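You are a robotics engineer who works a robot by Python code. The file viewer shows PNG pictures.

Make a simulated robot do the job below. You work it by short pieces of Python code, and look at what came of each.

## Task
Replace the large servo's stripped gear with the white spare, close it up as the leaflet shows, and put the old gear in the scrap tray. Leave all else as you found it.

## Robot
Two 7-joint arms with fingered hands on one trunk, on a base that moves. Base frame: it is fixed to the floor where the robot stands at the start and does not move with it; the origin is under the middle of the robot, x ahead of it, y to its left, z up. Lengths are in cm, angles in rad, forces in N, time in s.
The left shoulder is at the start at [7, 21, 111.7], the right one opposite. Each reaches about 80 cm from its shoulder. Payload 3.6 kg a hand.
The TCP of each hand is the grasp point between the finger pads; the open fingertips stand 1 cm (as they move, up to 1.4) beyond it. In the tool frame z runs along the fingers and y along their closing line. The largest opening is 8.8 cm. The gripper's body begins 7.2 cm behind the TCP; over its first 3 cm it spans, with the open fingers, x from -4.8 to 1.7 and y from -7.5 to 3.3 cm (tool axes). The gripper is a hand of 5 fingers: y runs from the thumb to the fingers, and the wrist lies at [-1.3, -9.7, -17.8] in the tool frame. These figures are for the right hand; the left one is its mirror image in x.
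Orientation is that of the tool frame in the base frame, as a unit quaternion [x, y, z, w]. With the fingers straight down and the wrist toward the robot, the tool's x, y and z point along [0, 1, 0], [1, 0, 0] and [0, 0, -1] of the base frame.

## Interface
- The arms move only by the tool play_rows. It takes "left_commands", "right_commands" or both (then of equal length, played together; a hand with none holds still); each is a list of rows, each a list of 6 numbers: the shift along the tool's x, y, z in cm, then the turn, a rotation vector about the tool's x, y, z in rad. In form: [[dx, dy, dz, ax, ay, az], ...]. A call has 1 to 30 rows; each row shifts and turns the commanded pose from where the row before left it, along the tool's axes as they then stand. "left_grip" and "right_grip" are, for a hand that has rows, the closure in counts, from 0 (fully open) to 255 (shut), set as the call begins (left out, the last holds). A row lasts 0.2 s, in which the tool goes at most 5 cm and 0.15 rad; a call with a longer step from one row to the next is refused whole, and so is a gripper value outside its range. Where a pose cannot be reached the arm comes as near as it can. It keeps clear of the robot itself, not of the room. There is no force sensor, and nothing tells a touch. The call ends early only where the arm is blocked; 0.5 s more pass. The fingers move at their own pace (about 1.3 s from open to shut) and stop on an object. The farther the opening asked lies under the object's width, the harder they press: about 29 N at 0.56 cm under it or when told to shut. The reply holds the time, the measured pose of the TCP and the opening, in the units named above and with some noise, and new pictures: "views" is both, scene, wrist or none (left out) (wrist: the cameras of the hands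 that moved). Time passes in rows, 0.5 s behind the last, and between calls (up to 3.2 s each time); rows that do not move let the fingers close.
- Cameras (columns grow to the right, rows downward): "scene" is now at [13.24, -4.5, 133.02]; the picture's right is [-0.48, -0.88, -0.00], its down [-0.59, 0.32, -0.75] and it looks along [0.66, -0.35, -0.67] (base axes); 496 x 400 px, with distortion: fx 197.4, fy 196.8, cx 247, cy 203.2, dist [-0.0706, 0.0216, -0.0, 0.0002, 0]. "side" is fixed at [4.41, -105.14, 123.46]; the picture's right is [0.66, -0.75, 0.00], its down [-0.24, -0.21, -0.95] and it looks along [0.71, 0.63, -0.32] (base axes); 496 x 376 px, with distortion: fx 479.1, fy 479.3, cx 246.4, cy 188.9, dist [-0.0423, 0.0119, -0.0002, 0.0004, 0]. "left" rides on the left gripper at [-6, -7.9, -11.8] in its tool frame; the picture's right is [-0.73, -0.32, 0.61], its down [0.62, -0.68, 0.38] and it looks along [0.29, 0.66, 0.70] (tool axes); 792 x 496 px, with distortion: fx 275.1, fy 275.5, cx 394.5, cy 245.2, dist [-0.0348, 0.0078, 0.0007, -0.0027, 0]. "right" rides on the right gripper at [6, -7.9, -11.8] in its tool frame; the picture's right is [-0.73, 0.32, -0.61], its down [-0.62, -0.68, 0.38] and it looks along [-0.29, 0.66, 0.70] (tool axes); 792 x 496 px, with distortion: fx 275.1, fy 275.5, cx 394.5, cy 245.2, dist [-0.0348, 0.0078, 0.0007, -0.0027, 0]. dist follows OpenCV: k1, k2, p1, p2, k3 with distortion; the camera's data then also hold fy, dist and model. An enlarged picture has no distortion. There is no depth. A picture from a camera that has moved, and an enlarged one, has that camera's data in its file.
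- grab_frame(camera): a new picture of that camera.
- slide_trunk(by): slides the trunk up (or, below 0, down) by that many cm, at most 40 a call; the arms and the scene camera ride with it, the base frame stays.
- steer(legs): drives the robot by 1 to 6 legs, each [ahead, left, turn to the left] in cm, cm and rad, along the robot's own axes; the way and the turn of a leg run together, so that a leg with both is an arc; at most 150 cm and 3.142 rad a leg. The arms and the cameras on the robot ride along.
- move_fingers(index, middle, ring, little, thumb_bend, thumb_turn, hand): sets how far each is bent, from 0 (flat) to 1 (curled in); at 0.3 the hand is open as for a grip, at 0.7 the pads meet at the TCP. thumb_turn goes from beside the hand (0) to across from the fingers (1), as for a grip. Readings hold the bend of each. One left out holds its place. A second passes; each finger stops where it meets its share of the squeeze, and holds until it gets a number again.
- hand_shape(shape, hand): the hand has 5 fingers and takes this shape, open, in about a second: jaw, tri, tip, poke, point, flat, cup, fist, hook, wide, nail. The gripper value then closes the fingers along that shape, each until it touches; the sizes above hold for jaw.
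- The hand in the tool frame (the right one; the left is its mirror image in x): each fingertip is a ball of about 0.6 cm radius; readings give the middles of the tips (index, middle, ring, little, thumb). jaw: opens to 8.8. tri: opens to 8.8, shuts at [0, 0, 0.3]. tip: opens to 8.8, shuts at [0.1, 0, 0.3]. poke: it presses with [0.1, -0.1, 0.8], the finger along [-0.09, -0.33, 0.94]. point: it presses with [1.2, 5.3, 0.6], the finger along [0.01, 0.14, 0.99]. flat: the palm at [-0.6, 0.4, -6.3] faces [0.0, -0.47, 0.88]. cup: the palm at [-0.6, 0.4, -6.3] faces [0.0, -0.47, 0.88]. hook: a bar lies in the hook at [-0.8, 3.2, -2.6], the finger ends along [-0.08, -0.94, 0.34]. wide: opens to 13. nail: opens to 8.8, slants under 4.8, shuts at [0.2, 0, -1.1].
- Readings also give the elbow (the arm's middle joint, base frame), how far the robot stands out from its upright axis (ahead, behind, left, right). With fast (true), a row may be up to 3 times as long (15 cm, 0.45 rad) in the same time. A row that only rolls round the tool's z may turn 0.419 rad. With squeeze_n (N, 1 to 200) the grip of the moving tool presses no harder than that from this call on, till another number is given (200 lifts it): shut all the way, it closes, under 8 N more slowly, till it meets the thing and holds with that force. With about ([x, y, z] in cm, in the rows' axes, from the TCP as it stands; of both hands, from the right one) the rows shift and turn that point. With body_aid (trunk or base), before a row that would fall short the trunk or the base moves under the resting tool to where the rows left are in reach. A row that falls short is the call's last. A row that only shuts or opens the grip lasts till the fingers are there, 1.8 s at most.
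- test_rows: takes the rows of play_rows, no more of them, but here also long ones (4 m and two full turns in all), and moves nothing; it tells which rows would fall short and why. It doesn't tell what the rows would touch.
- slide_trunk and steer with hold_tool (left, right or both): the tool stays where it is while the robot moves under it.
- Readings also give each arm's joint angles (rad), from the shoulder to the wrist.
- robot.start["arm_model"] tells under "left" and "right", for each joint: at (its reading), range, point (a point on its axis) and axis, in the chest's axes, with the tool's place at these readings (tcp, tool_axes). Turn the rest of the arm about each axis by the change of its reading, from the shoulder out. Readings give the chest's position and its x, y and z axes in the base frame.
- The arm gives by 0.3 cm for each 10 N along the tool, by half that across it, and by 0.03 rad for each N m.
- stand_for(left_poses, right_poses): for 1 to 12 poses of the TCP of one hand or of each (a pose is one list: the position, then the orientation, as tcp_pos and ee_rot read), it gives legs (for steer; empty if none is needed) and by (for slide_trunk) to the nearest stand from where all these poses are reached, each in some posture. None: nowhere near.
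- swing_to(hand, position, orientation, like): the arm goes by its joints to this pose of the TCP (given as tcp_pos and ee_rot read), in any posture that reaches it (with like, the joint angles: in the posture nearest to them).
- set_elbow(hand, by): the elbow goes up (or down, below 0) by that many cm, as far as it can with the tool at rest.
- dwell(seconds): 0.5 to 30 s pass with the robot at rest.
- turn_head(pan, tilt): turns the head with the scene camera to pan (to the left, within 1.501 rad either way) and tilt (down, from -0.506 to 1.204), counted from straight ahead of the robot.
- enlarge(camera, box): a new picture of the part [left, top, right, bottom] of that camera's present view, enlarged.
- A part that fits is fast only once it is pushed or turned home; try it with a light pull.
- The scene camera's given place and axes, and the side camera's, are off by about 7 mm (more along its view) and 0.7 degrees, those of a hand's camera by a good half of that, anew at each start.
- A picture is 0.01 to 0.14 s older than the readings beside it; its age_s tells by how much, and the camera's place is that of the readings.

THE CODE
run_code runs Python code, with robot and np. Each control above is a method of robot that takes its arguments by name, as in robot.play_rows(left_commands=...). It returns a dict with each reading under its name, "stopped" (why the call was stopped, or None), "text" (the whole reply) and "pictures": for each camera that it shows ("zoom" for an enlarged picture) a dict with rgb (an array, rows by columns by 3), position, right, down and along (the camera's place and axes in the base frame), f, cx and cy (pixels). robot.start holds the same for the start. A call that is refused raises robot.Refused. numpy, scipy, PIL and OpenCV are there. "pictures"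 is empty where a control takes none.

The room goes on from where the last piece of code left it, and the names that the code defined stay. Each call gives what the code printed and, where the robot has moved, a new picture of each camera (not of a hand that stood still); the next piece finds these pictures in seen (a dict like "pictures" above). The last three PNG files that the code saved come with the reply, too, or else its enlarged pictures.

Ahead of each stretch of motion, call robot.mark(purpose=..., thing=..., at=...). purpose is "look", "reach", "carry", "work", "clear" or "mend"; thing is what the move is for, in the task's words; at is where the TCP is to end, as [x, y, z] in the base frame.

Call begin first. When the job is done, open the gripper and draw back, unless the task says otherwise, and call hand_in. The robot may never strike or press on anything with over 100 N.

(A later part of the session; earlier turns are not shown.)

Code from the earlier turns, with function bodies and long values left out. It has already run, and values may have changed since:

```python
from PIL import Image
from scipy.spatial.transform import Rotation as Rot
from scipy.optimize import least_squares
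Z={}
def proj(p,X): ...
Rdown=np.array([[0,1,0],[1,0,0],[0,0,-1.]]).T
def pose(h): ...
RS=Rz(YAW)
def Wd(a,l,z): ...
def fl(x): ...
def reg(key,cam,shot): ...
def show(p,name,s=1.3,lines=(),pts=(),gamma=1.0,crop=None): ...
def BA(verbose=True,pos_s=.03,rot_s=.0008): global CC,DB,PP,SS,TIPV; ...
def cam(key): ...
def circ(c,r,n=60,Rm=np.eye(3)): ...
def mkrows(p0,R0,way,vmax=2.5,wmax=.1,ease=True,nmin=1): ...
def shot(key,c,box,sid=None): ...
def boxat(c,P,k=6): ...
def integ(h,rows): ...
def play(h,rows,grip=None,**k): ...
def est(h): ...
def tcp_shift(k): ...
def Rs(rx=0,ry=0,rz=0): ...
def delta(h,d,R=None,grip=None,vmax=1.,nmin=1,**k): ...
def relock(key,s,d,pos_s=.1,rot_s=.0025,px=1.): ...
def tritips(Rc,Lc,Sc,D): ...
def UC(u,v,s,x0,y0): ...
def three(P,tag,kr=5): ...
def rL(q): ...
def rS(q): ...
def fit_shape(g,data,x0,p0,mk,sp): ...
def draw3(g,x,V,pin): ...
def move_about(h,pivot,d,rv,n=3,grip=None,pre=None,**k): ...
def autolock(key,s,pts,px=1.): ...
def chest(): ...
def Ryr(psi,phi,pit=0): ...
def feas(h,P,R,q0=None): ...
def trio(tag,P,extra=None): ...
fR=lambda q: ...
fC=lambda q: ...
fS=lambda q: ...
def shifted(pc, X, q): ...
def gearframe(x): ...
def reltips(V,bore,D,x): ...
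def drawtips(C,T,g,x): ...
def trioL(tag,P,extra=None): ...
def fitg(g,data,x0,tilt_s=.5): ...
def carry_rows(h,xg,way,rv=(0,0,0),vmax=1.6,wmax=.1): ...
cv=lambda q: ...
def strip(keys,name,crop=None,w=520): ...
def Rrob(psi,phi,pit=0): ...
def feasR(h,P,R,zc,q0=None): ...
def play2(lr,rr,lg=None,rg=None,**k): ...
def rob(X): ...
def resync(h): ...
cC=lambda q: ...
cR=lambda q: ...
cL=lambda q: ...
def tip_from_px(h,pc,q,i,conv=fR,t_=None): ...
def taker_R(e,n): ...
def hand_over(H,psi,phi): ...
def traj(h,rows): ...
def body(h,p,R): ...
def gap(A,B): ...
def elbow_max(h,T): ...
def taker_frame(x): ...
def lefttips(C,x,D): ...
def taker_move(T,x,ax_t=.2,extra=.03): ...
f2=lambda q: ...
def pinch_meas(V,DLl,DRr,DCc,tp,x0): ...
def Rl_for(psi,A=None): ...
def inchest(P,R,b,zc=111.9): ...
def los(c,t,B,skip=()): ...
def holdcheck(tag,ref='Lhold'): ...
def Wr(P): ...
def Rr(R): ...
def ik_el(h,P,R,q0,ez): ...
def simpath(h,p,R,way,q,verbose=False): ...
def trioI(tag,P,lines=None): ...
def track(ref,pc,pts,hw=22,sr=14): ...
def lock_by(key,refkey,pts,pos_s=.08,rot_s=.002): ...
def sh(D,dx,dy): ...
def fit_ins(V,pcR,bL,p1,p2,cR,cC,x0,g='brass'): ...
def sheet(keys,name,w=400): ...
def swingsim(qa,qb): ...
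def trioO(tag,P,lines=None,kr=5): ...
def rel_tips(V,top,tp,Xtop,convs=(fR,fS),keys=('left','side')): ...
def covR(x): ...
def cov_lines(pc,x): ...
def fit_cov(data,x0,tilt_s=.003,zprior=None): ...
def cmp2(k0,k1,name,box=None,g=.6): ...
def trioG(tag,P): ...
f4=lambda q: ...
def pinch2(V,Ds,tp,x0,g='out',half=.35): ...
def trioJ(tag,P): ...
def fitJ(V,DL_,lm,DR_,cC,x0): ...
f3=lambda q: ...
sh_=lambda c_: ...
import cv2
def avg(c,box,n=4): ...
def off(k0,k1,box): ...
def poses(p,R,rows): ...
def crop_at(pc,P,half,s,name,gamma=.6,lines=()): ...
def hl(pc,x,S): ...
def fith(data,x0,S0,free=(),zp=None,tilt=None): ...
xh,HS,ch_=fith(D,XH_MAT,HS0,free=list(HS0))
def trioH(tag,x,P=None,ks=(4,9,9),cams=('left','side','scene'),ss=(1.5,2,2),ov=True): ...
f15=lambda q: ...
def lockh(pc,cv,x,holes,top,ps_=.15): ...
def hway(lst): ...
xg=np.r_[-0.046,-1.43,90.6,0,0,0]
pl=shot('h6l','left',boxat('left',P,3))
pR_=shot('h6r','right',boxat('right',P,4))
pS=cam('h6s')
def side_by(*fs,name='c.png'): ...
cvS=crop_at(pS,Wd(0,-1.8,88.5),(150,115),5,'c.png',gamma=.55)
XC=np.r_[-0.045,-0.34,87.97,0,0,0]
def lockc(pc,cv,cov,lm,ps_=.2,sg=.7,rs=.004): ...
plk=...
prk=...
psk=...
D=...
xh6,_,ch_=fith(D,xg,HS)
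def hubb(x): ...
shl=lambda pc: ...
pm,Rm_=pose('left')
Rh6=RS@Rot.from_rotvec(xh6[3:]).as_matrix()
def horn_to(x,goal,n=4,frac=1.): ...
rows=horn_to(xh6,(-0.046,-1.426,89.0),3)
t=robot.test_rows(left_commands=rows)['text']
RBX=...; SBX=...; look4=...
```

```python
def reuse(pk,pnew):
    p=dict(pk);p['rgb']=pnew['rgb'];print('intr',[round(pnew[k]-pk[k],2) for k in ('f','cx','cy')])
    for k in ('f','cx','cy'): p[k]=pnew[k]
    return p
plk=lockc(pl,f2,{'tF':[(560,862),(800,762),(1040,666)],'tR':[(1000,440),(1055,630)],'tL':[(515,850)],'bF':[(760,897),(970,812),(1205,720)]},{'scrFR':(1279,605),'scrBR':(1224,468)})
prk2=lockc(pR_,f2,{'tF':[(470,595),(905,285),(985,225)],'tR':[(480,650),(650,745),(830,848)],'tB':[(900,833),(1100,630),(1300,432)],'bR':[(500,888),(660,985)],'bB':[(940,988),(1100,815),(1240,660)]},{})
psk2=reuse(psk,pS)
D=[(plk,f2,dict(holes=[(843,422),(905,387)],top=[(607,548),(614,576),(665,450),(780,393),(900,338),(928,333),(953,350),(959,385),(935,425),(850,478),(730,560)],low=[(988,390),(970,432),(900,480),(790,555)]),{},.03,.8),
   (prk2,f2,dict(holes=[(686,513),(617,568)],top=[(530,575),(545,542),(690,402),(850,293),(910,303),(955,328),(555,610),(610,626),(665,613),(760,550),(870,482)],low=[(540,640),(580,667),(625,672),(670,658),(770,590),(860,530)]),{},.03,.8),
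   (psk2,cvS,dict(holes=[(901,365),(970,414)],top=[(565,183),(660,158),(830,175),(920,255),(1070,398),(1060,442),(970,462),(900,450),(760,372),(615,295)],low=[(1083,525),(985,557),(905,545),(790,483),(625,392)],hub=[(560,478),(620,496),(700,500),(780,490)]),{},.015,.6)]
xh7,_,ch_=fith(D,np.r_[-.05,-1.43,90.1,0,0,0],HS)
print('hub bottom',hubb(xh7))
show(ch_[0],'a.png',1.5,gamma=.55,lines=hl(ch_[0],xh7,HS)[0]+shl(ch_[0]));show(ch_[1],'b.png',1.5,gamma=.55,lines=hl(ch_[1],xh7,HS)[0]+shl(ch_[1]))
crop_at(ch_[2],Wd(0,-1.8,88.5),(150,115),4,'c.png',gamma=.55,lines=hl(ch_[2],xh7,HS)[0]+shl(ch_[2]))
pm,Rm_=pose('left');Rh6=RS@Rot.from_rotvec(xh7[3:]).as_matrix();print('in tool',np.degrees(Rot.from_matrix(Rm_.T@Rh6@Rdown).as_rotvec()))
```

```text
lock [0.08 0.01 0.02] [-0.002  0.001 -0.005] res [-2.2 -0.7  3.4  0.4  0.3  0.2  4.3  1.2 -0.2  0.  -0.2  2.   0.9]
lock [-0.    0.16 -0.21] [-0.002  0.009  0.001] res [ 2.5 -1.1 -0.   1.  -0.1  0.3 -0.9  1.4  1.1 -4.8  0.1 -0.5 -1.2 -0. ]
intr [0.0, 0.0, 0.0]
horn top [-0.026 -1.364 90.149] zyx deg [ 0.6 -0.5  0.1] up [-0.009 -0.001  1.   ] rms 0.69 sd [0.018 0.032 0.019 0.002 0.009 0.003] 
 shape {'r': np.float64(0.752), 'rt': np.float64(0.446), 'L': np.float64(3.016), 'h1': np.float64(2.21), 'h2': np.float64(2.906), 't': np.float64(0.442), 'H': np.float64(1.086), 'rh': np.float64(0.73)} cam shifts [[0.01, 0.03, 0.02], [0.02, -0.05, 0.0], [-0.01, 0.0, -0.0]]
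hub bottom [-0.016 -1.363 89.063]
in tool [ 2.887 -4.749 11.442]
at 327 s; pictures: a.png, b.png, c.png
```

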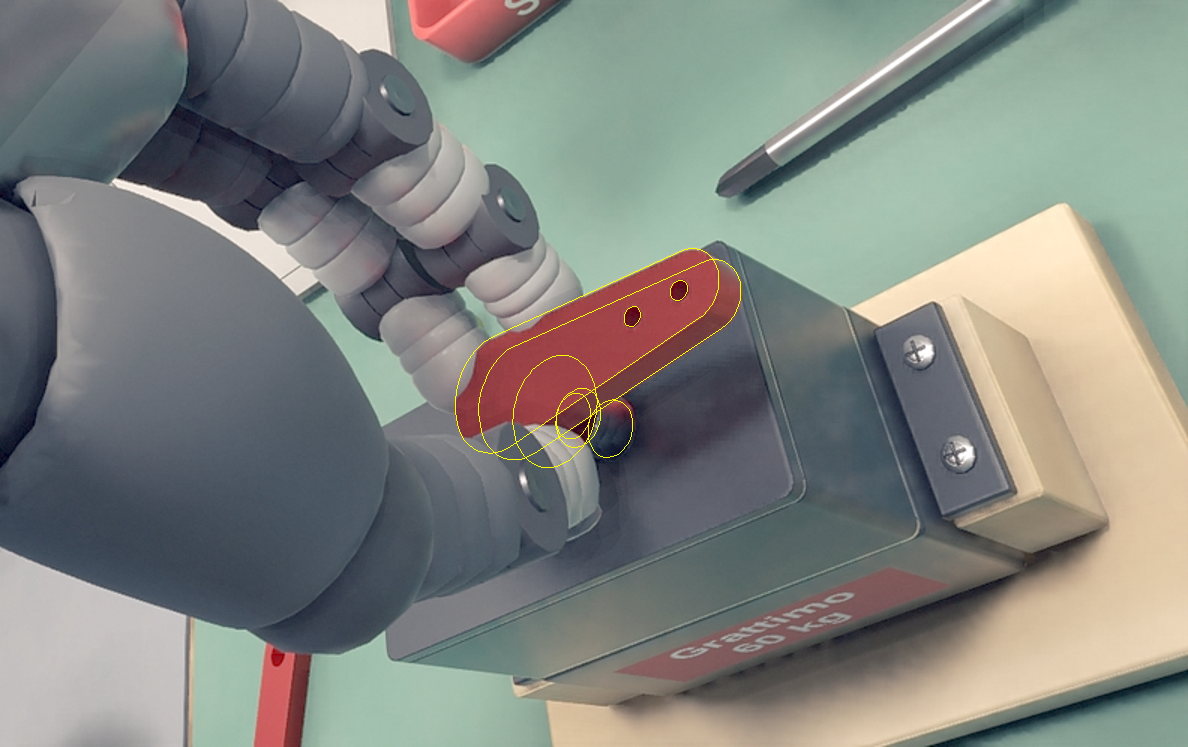

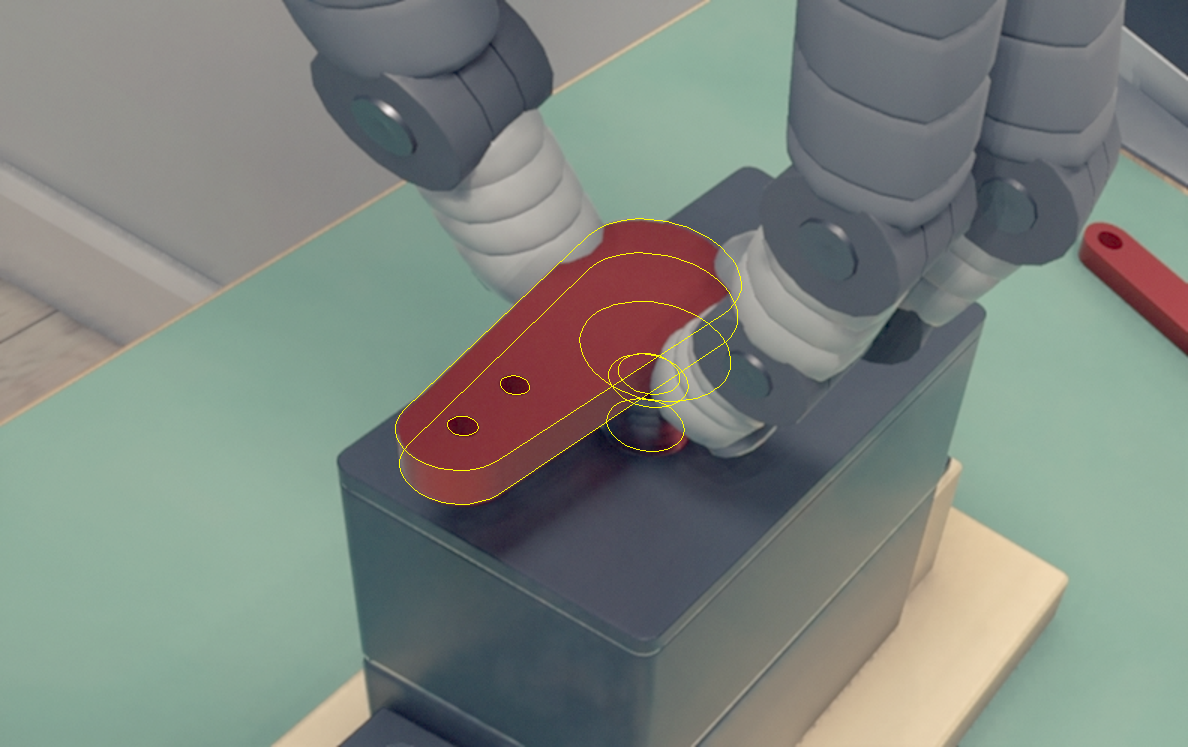

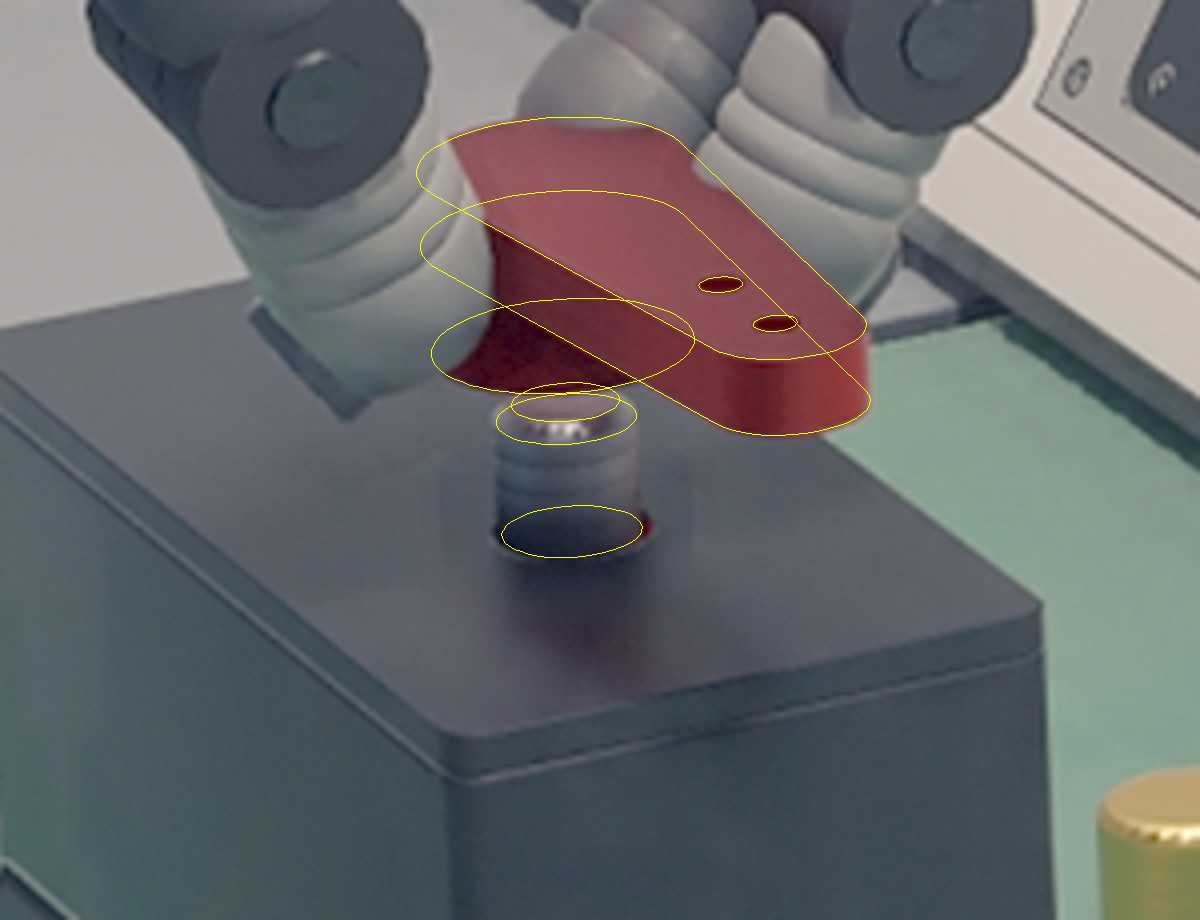

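```python
p,R=est('left')
rows=[fl(np.r_[R.T@RS@np.array(v),0,0,0]) for v in ([-.03,-.06,-.15],[0,0,-.17],[0,0,-.15],[0,0,-.13])]
robot.mark(purpose='work',thing='horn',at=fl(pose('left')[0]+RS@np.array([-.03,-.06,-.91])))
r=play('left',rows)
look4('h8')
```

```text
left t 328.5 tcp [ 0.144 -1.506 89.6  ] rot [ 0.087 -0.058  0.211] w 0.74 q [1.62, 0.398, -1.77, 1.833, 0.831, -1.34, 1.47]
   tips [[-0.67, 0.85, 0.27], [0.79, 0.67, 0.29], [2.05, -0.43, -5.5], [3.11, -0.35, -5.96], [0.12, -1.29, 0.34]] [0.68, 0.69, 1.0, 1.0, 0.64, 1.0]
   tipsS [[1.13, -1.96, 89.34], [0.64, -0.57, 89.42], [-1.12, -1.62, 89.19]]
   meas-cmd [-0.042 -0.096 -0.023 -0.005 -0.002 -0.001] mean [ 0.006 -0.071 -0.019 -0.004 -0.003 -0.002]
at 328 s; pictures: scene, left, side, a.png, b.png, c.png
```

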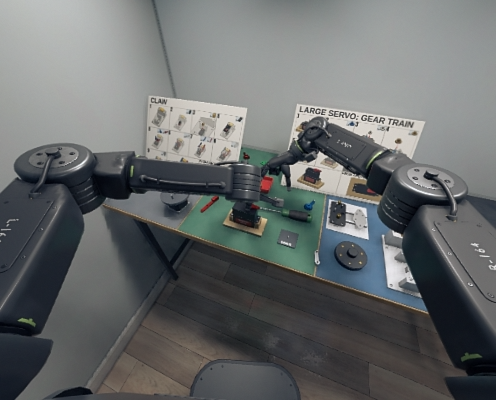

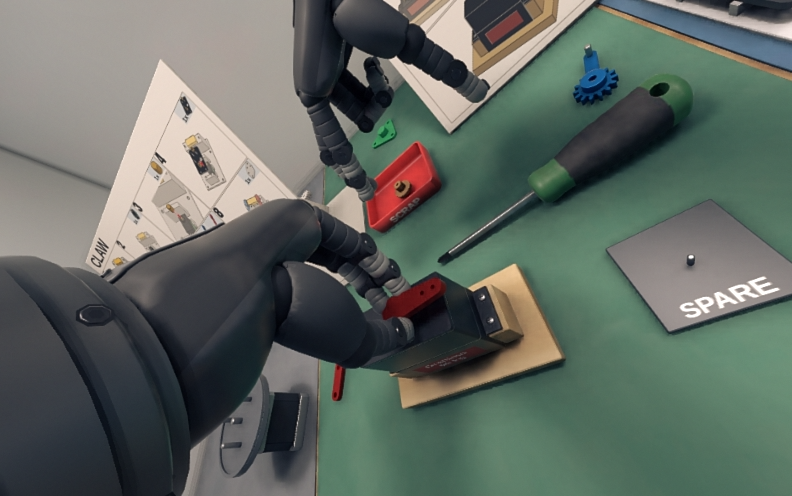

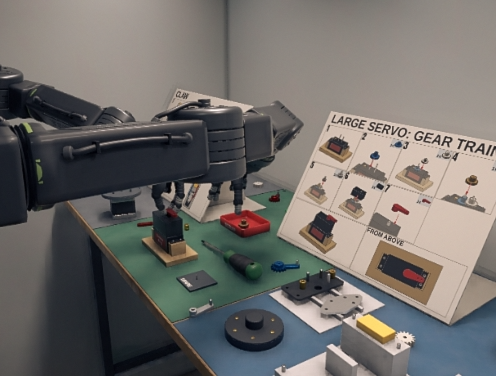

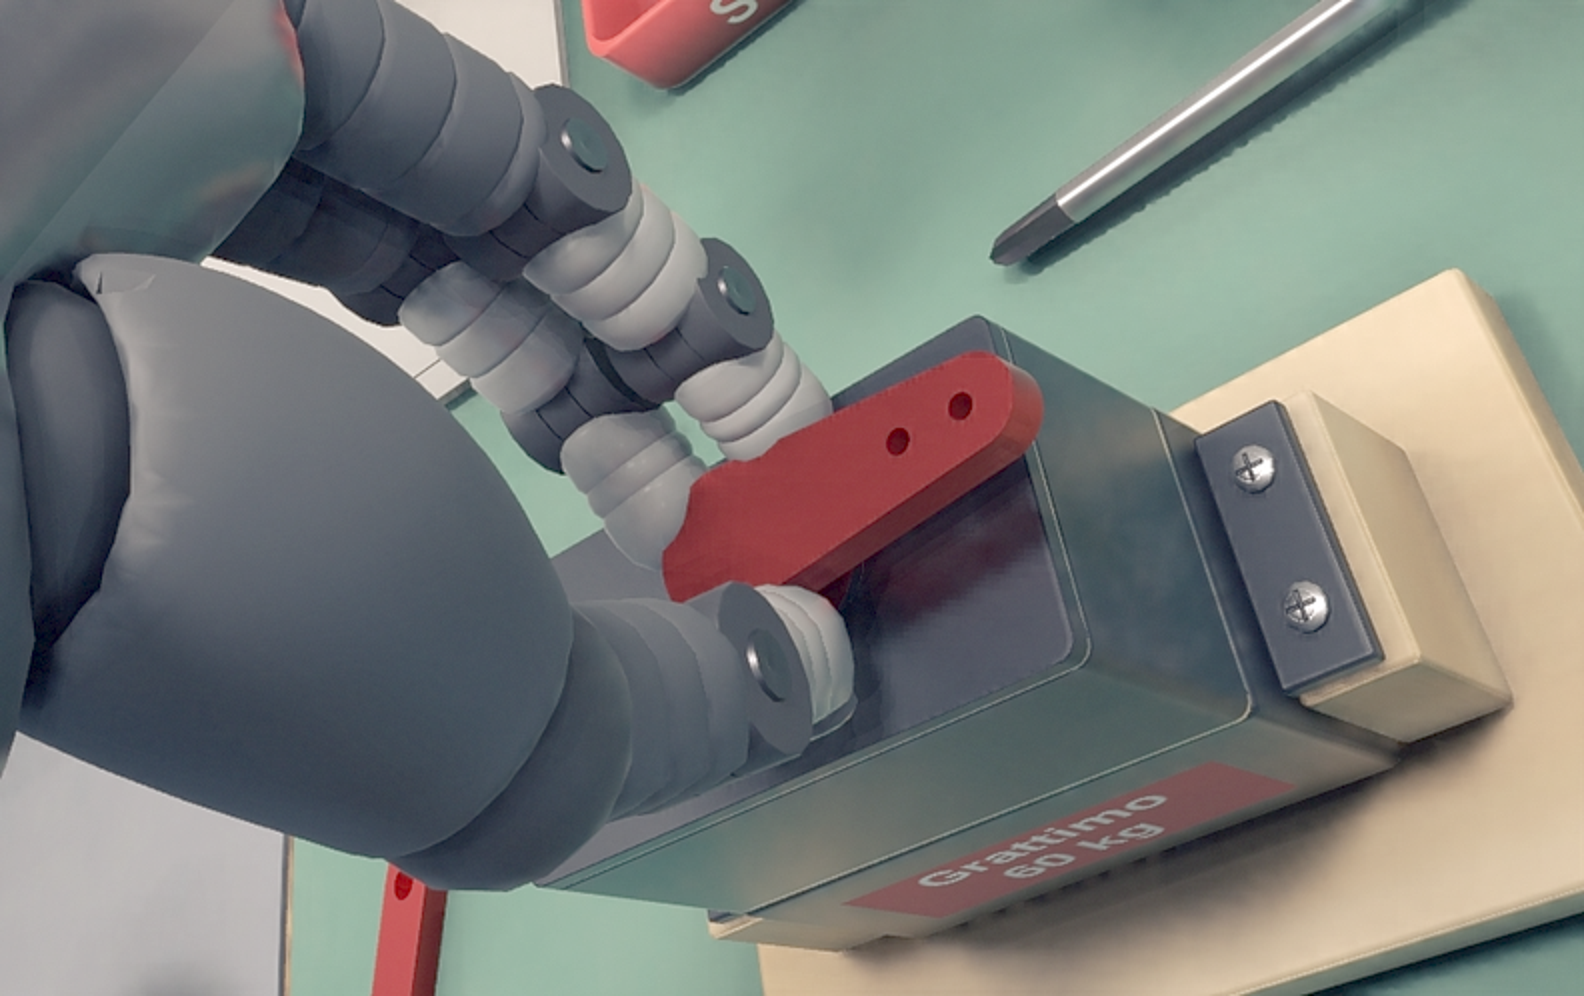

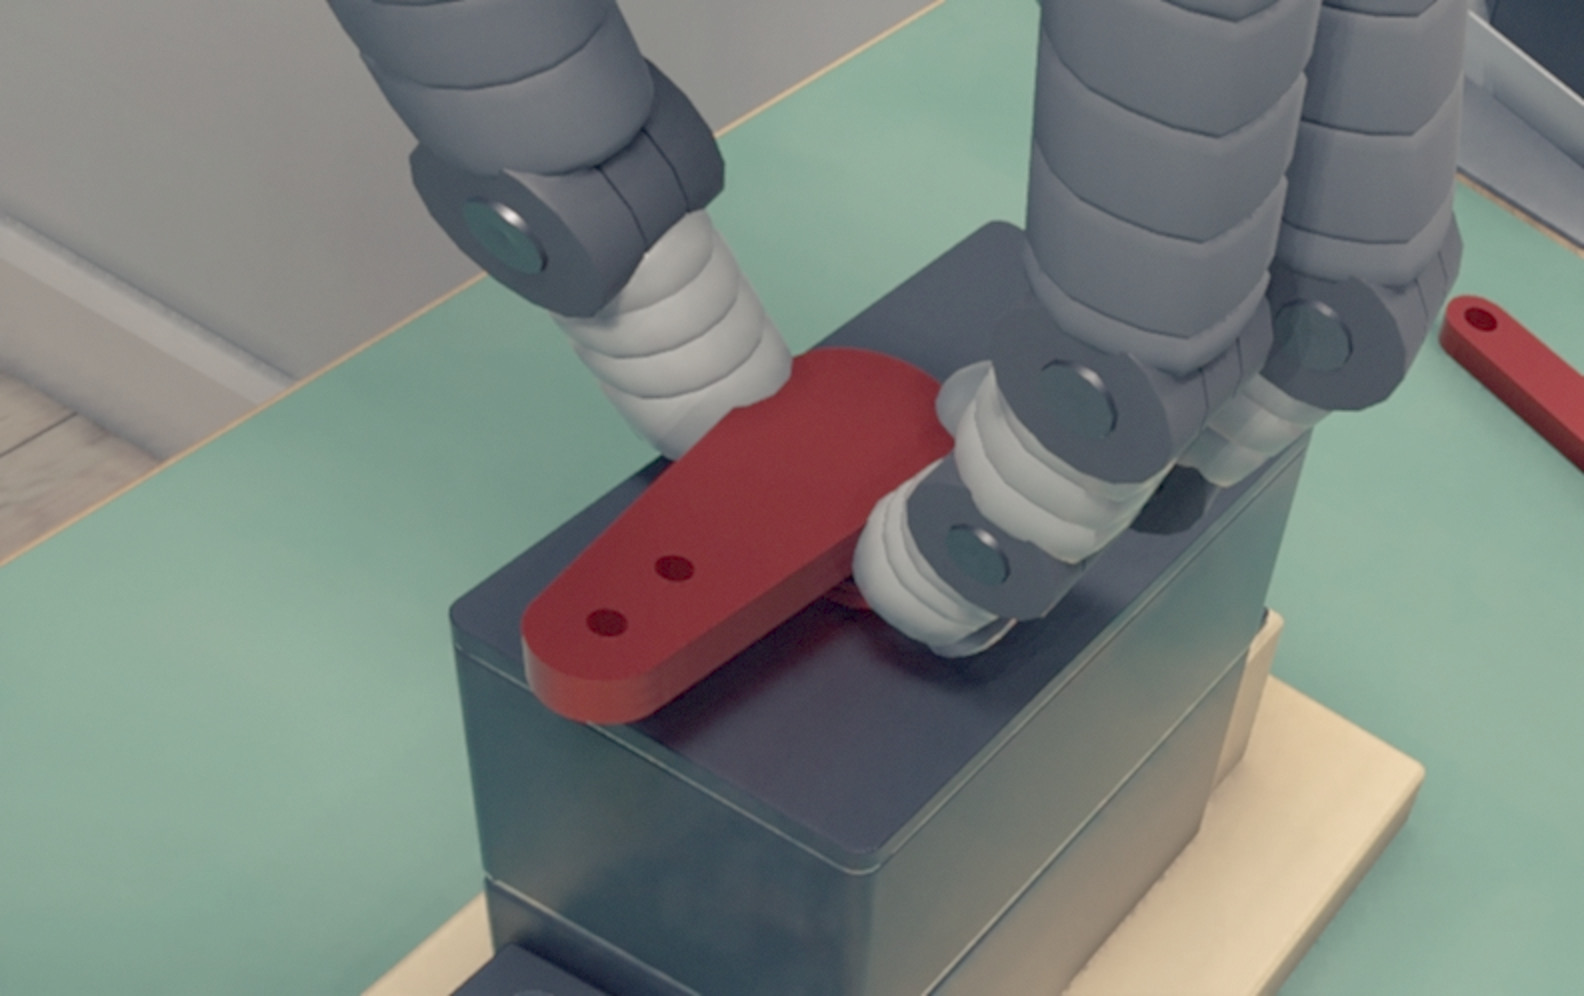

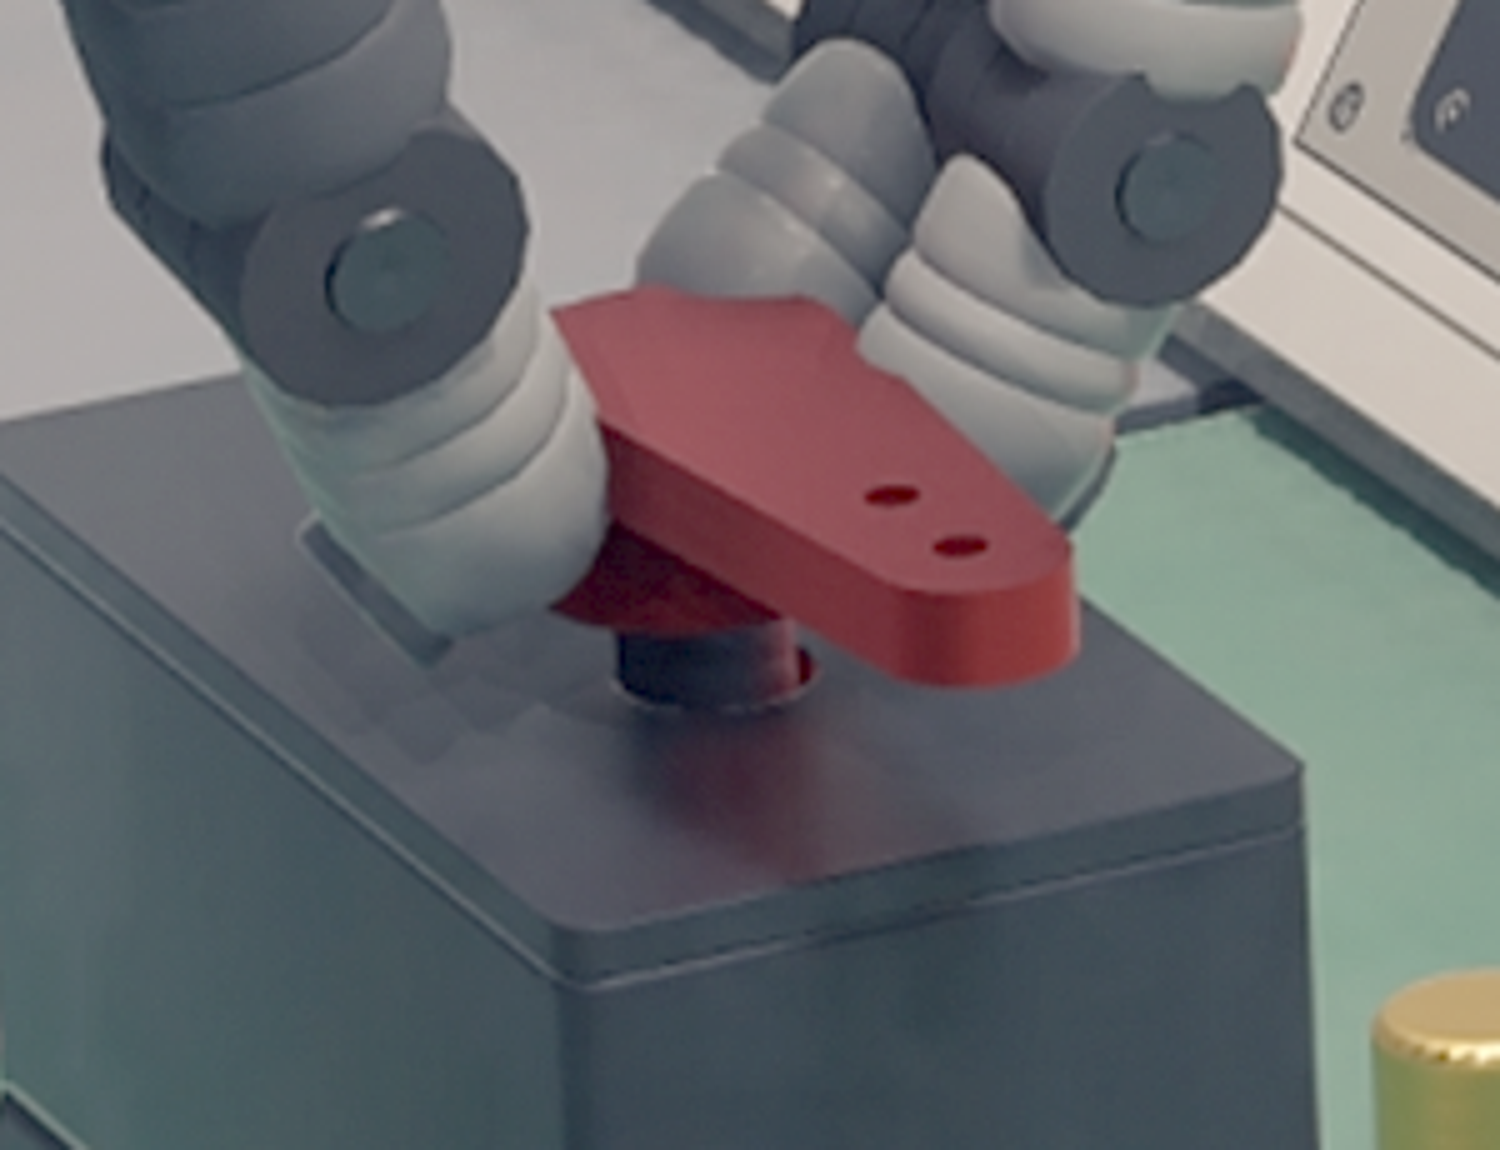

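```python
p,R=est('left')
rows=[fl(np.r_[R.T@RS@np.array([0,0,-v]),0,0,0]) for v in (.18,.18,.16,.13)]
r=play('left',rows)
look4('h9')
Z['Sh1']=avg('side',[131,190,213,252]);print([round(Z['Sh1'][k]-Z['Sh'][k],2) for k in ('f','cx','cy')])
cvS=crop_at(pS,Wd(0,-1.8,88.5),(150,115),5,'c.png',gamma=.55,lines=hl(reuse(psk,pS),np.r_[-0.046,-1.426,89.24,0,0,0],HS)[0])
```

```text
left t 329.7 tcp [ 0.23  -1.555 89.12 ] rot [ 0.088 -0.06   0.213] w 0.61 q [1.703, 0.372, -1.894, 1.827, 0.864, -1.258, 1.545]
   tips [[-0.67, 0.85, 0.27], [0.79, 0.67, 0.29], [2.05, -0.43, -5.5], [3.11, -0.35, -5.96], [0.12, -1.29, 0.34]] [0.68, 0.69, 1.0, 1.0, 0.65, 1.0]
   tipsS [[1.22, -2.0, 88.86], [0.73, -0.62, 88.94], [-1.04, -1.67, 88.7]]
   meas-cmd [ 0.046 -0.148  0.147 -0.003 -0.003  0.001] mean [-0.007 -0.077  0.005 -0.004 -0.003 -0.001]
[-2.9, -6.6, 0.2]
intr [0.0, 0.0, 0.0]
at 330 s; pictures: scene, left, side, a.png, b.png, c.png
```

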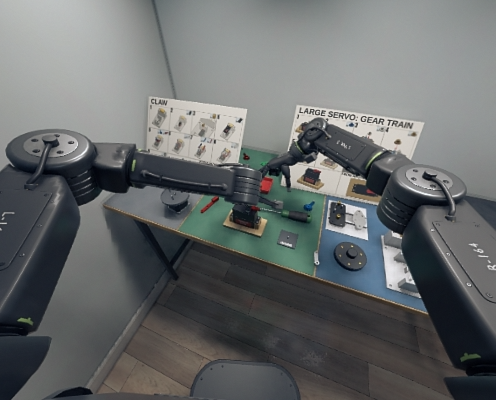

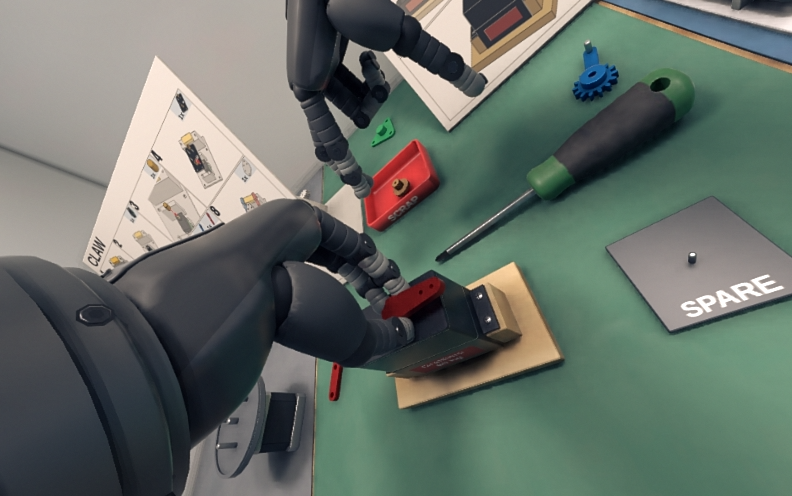

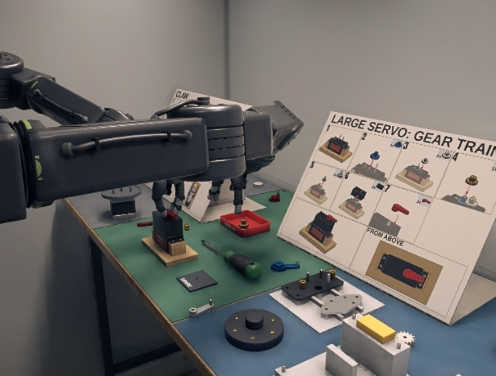

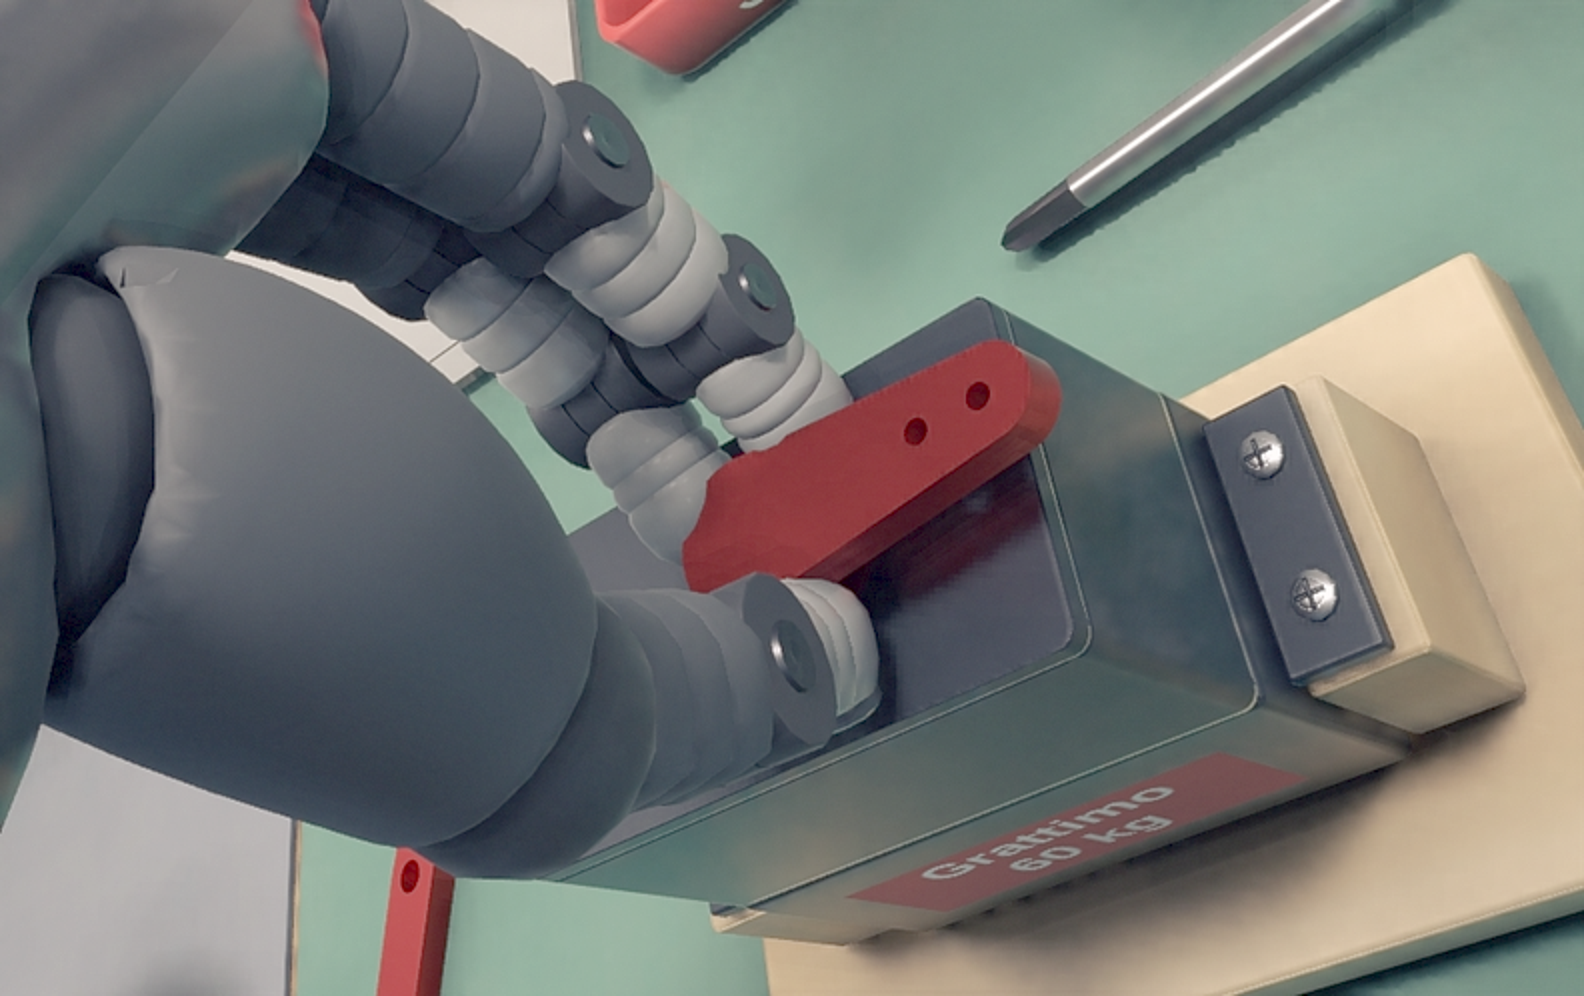

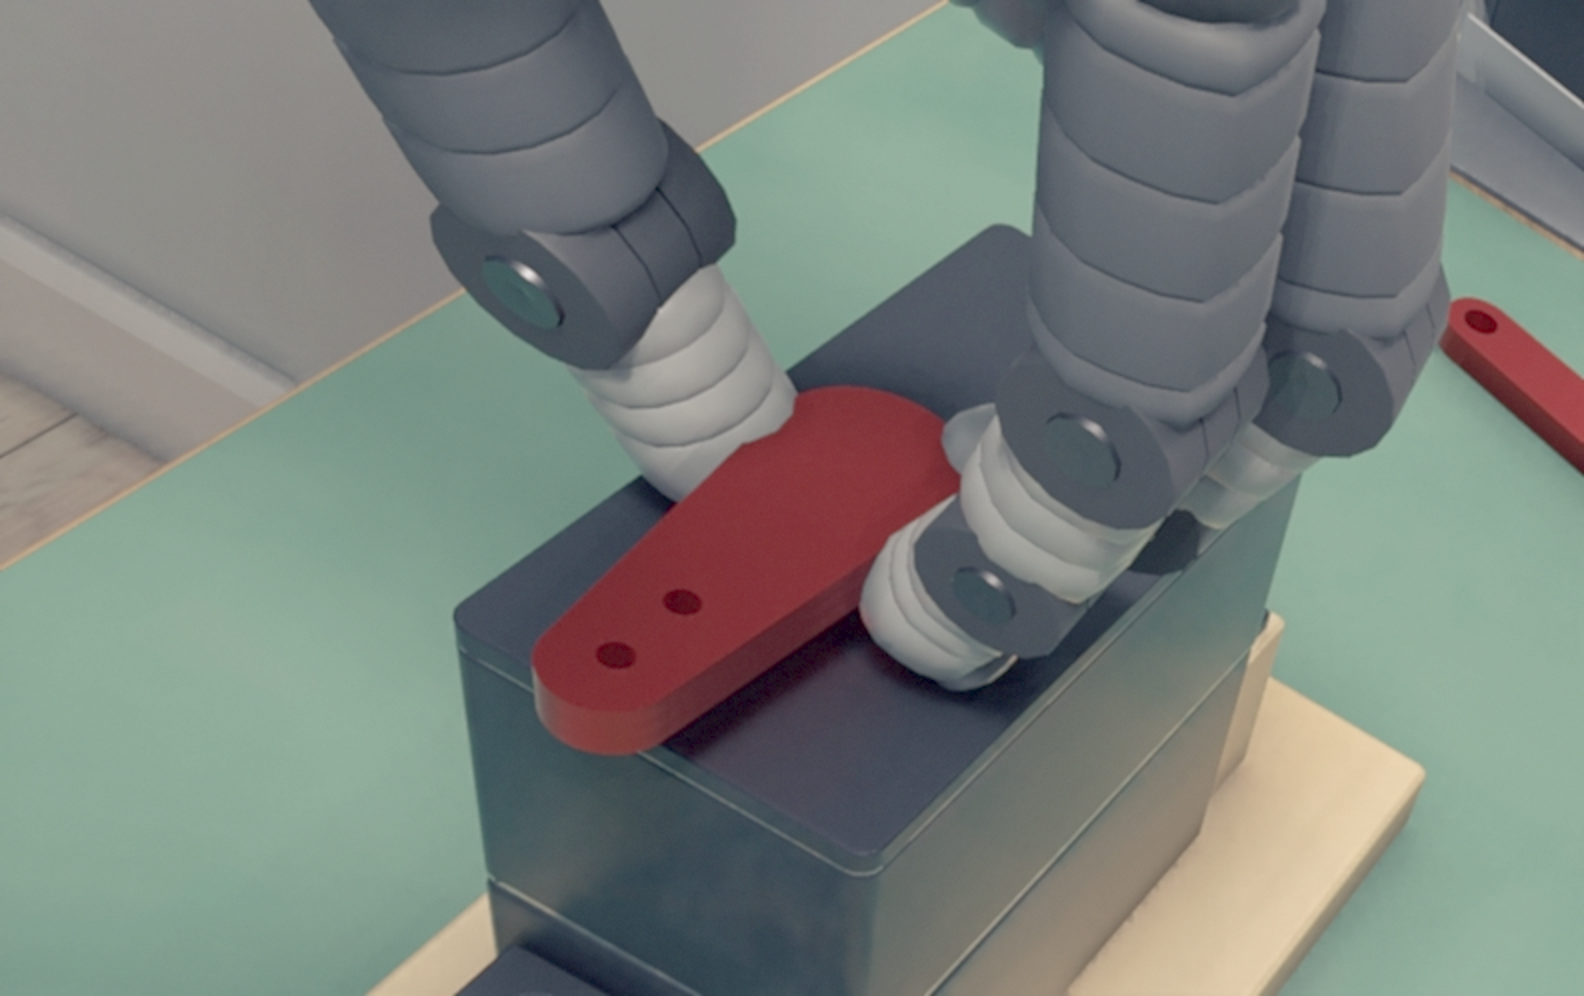

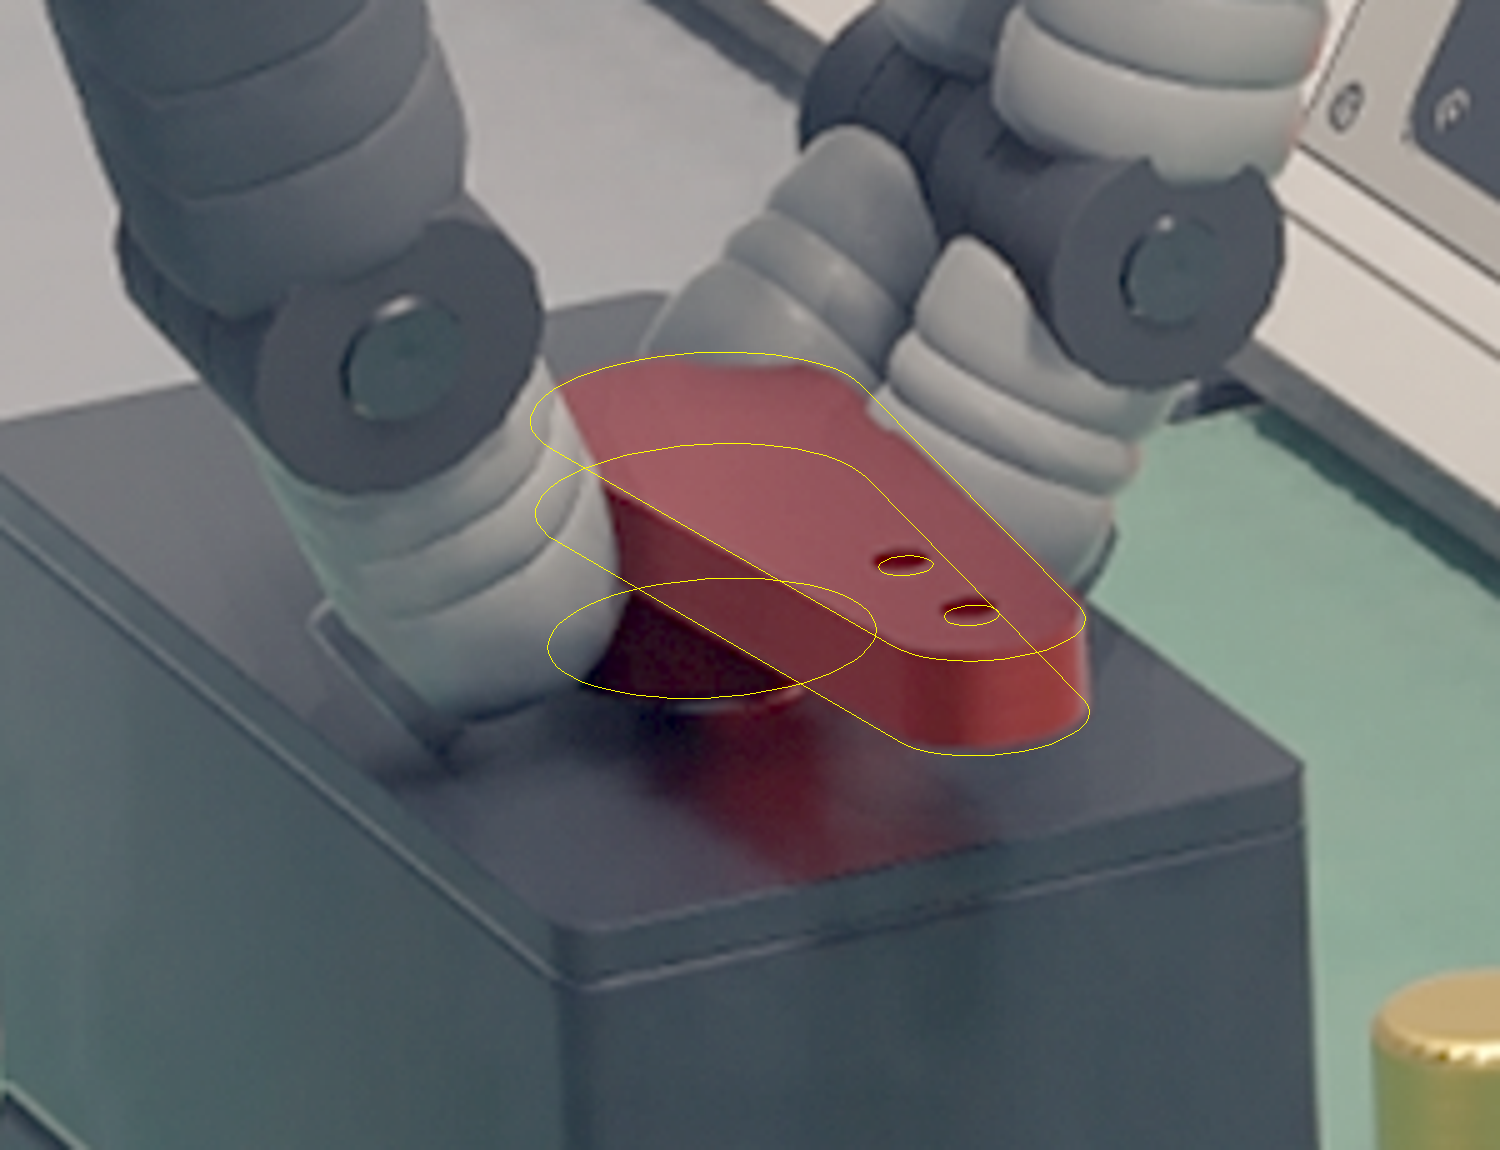

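```python
def warp_to(z,zt):
    s=zt['f']/z['f'];M=np.array([[s,0,zt['cx']-s*z['cx']],[0,s,zt['cy']-s*z['cy']]])
    return cv2.warpAffine(np.asarray(z['rgb']),M,(zt['rgb'].shape[1],zt['rgb'].shape[0]),flags=cv2.INTER_CUBIC)
Z['ShW']=dict(Z['h9s']);Z['ShW']['rgb']=warp_to(Z['Sh'],Z['h9s'])
def cmpH(k):
    u,v=proj(psk,Wd(0,-3.6,89.2));u,v=int(u),int(v)
    print('px/cm',round(Z[k]['f']/97,1))
    for n,b in {'holes':(u-9,v-6,u+24,v+15),'tip':(u-2,v+2,u+42,v+42),'corner':(u+55,v+25,u+95,v+65)}.items(): print(n,off('ShW',k,b))
    a=np.asarray(Z['ShW']['rgb'])[v-70:v+80,u-100:u+60];b=np.asarray(Z[k]['rgb'])[v-70:v+80,u-100:u+60]
    Image.fromarray((255*(np.hstack([a,b])/255.)**.55).astype(np.uint8)).resize((1600,750),Image.BICUBIC).save('a.png')
cmpH('h9s')
```

```text
px/cm 44.0
holes (np.float64(-2.65), np.float64(-0.36), 0.95)
tip (np.float64(-3.92), np.float64(-0.77), 0.83)
corner (np.float64(-1.2), np.float64(0.67), 0.98)
at 330 s; pictures: a.png
```

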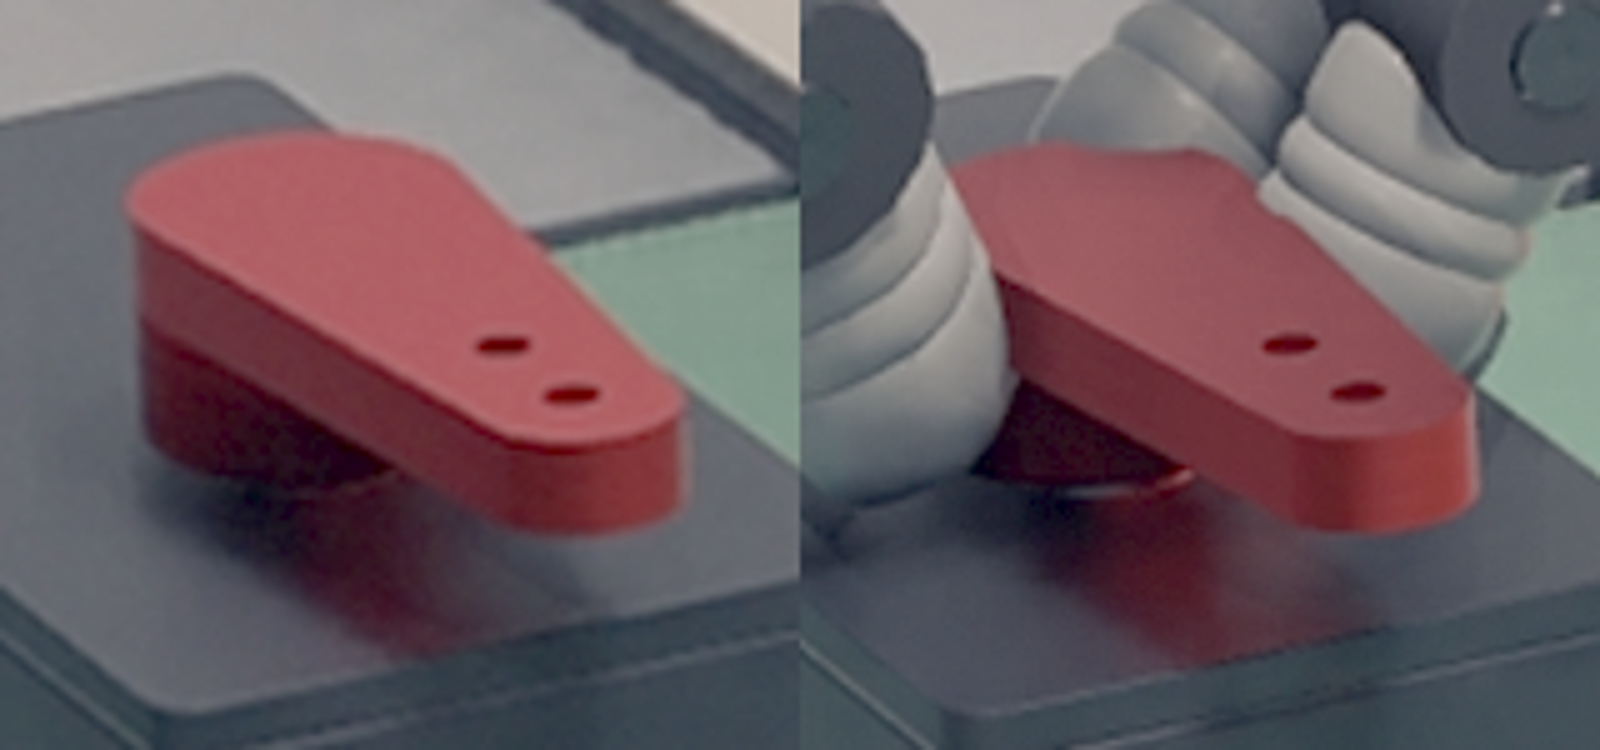

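```python
p,R=est('left')
rows=[[0.]*6]+[fl(np.r_[R.T@RS@np.array([0,0,-v]),0,0,0]) for v in (.13,.12)]
r=play('left',rows,255,squeeze_n=14)
Z['h10s']=avg('side',SBX,3);cmpH('h10s')
for n,b in {'holes':(0,0,0,0)}.items(): pass
pS=reuse(psk,Z['h10s']);crop_at(pS,Wd(0,-1.8,88.5),(150,115),4,'c.png',gamma=.55)
```

```text
left t 330.6 tcp [ 0.238 -1.584 89.07 ] rot [ 0.087 -0.061  0.213] w 0.6 q [1.745, 0.356, -1.943, 1.824, 0.887, -1.223, 1.574]
   tips [[-0.87, 0.69, 0.26], [0.65, 0.7, 0.32], [2.05, -0.43, -5.5], [3.11, -0.35, -5.96], [0.14, -1.33, 0.19]] [0.69, 0.69, 1.0, 1.0, 0.65, 1.0]
   tipsS [[1.11, -2.26, 88.79], [0.8, -0.78, 88.85], [-1.08, -1.71, 88.8]]
   meas-cmd [ 0.055 -0.178  0.347 -0.004 -0.005  0.   ] mean [ 0.013 -0.086  0.045 -0.004 -0.003 -0.   ]
px/cm 44.0
holes (np.float64(-3.24), np.float64(3.22), 0.94)
tip (np.float64(-5.31), np.float64(3.29), 0.81)
corner (np.float64(-1.3), np.float64(0.69), 0.98)
intr [0.0, 0.0, 0.0]
at 331 s; pictures: scene, side, a.png, c.png
```

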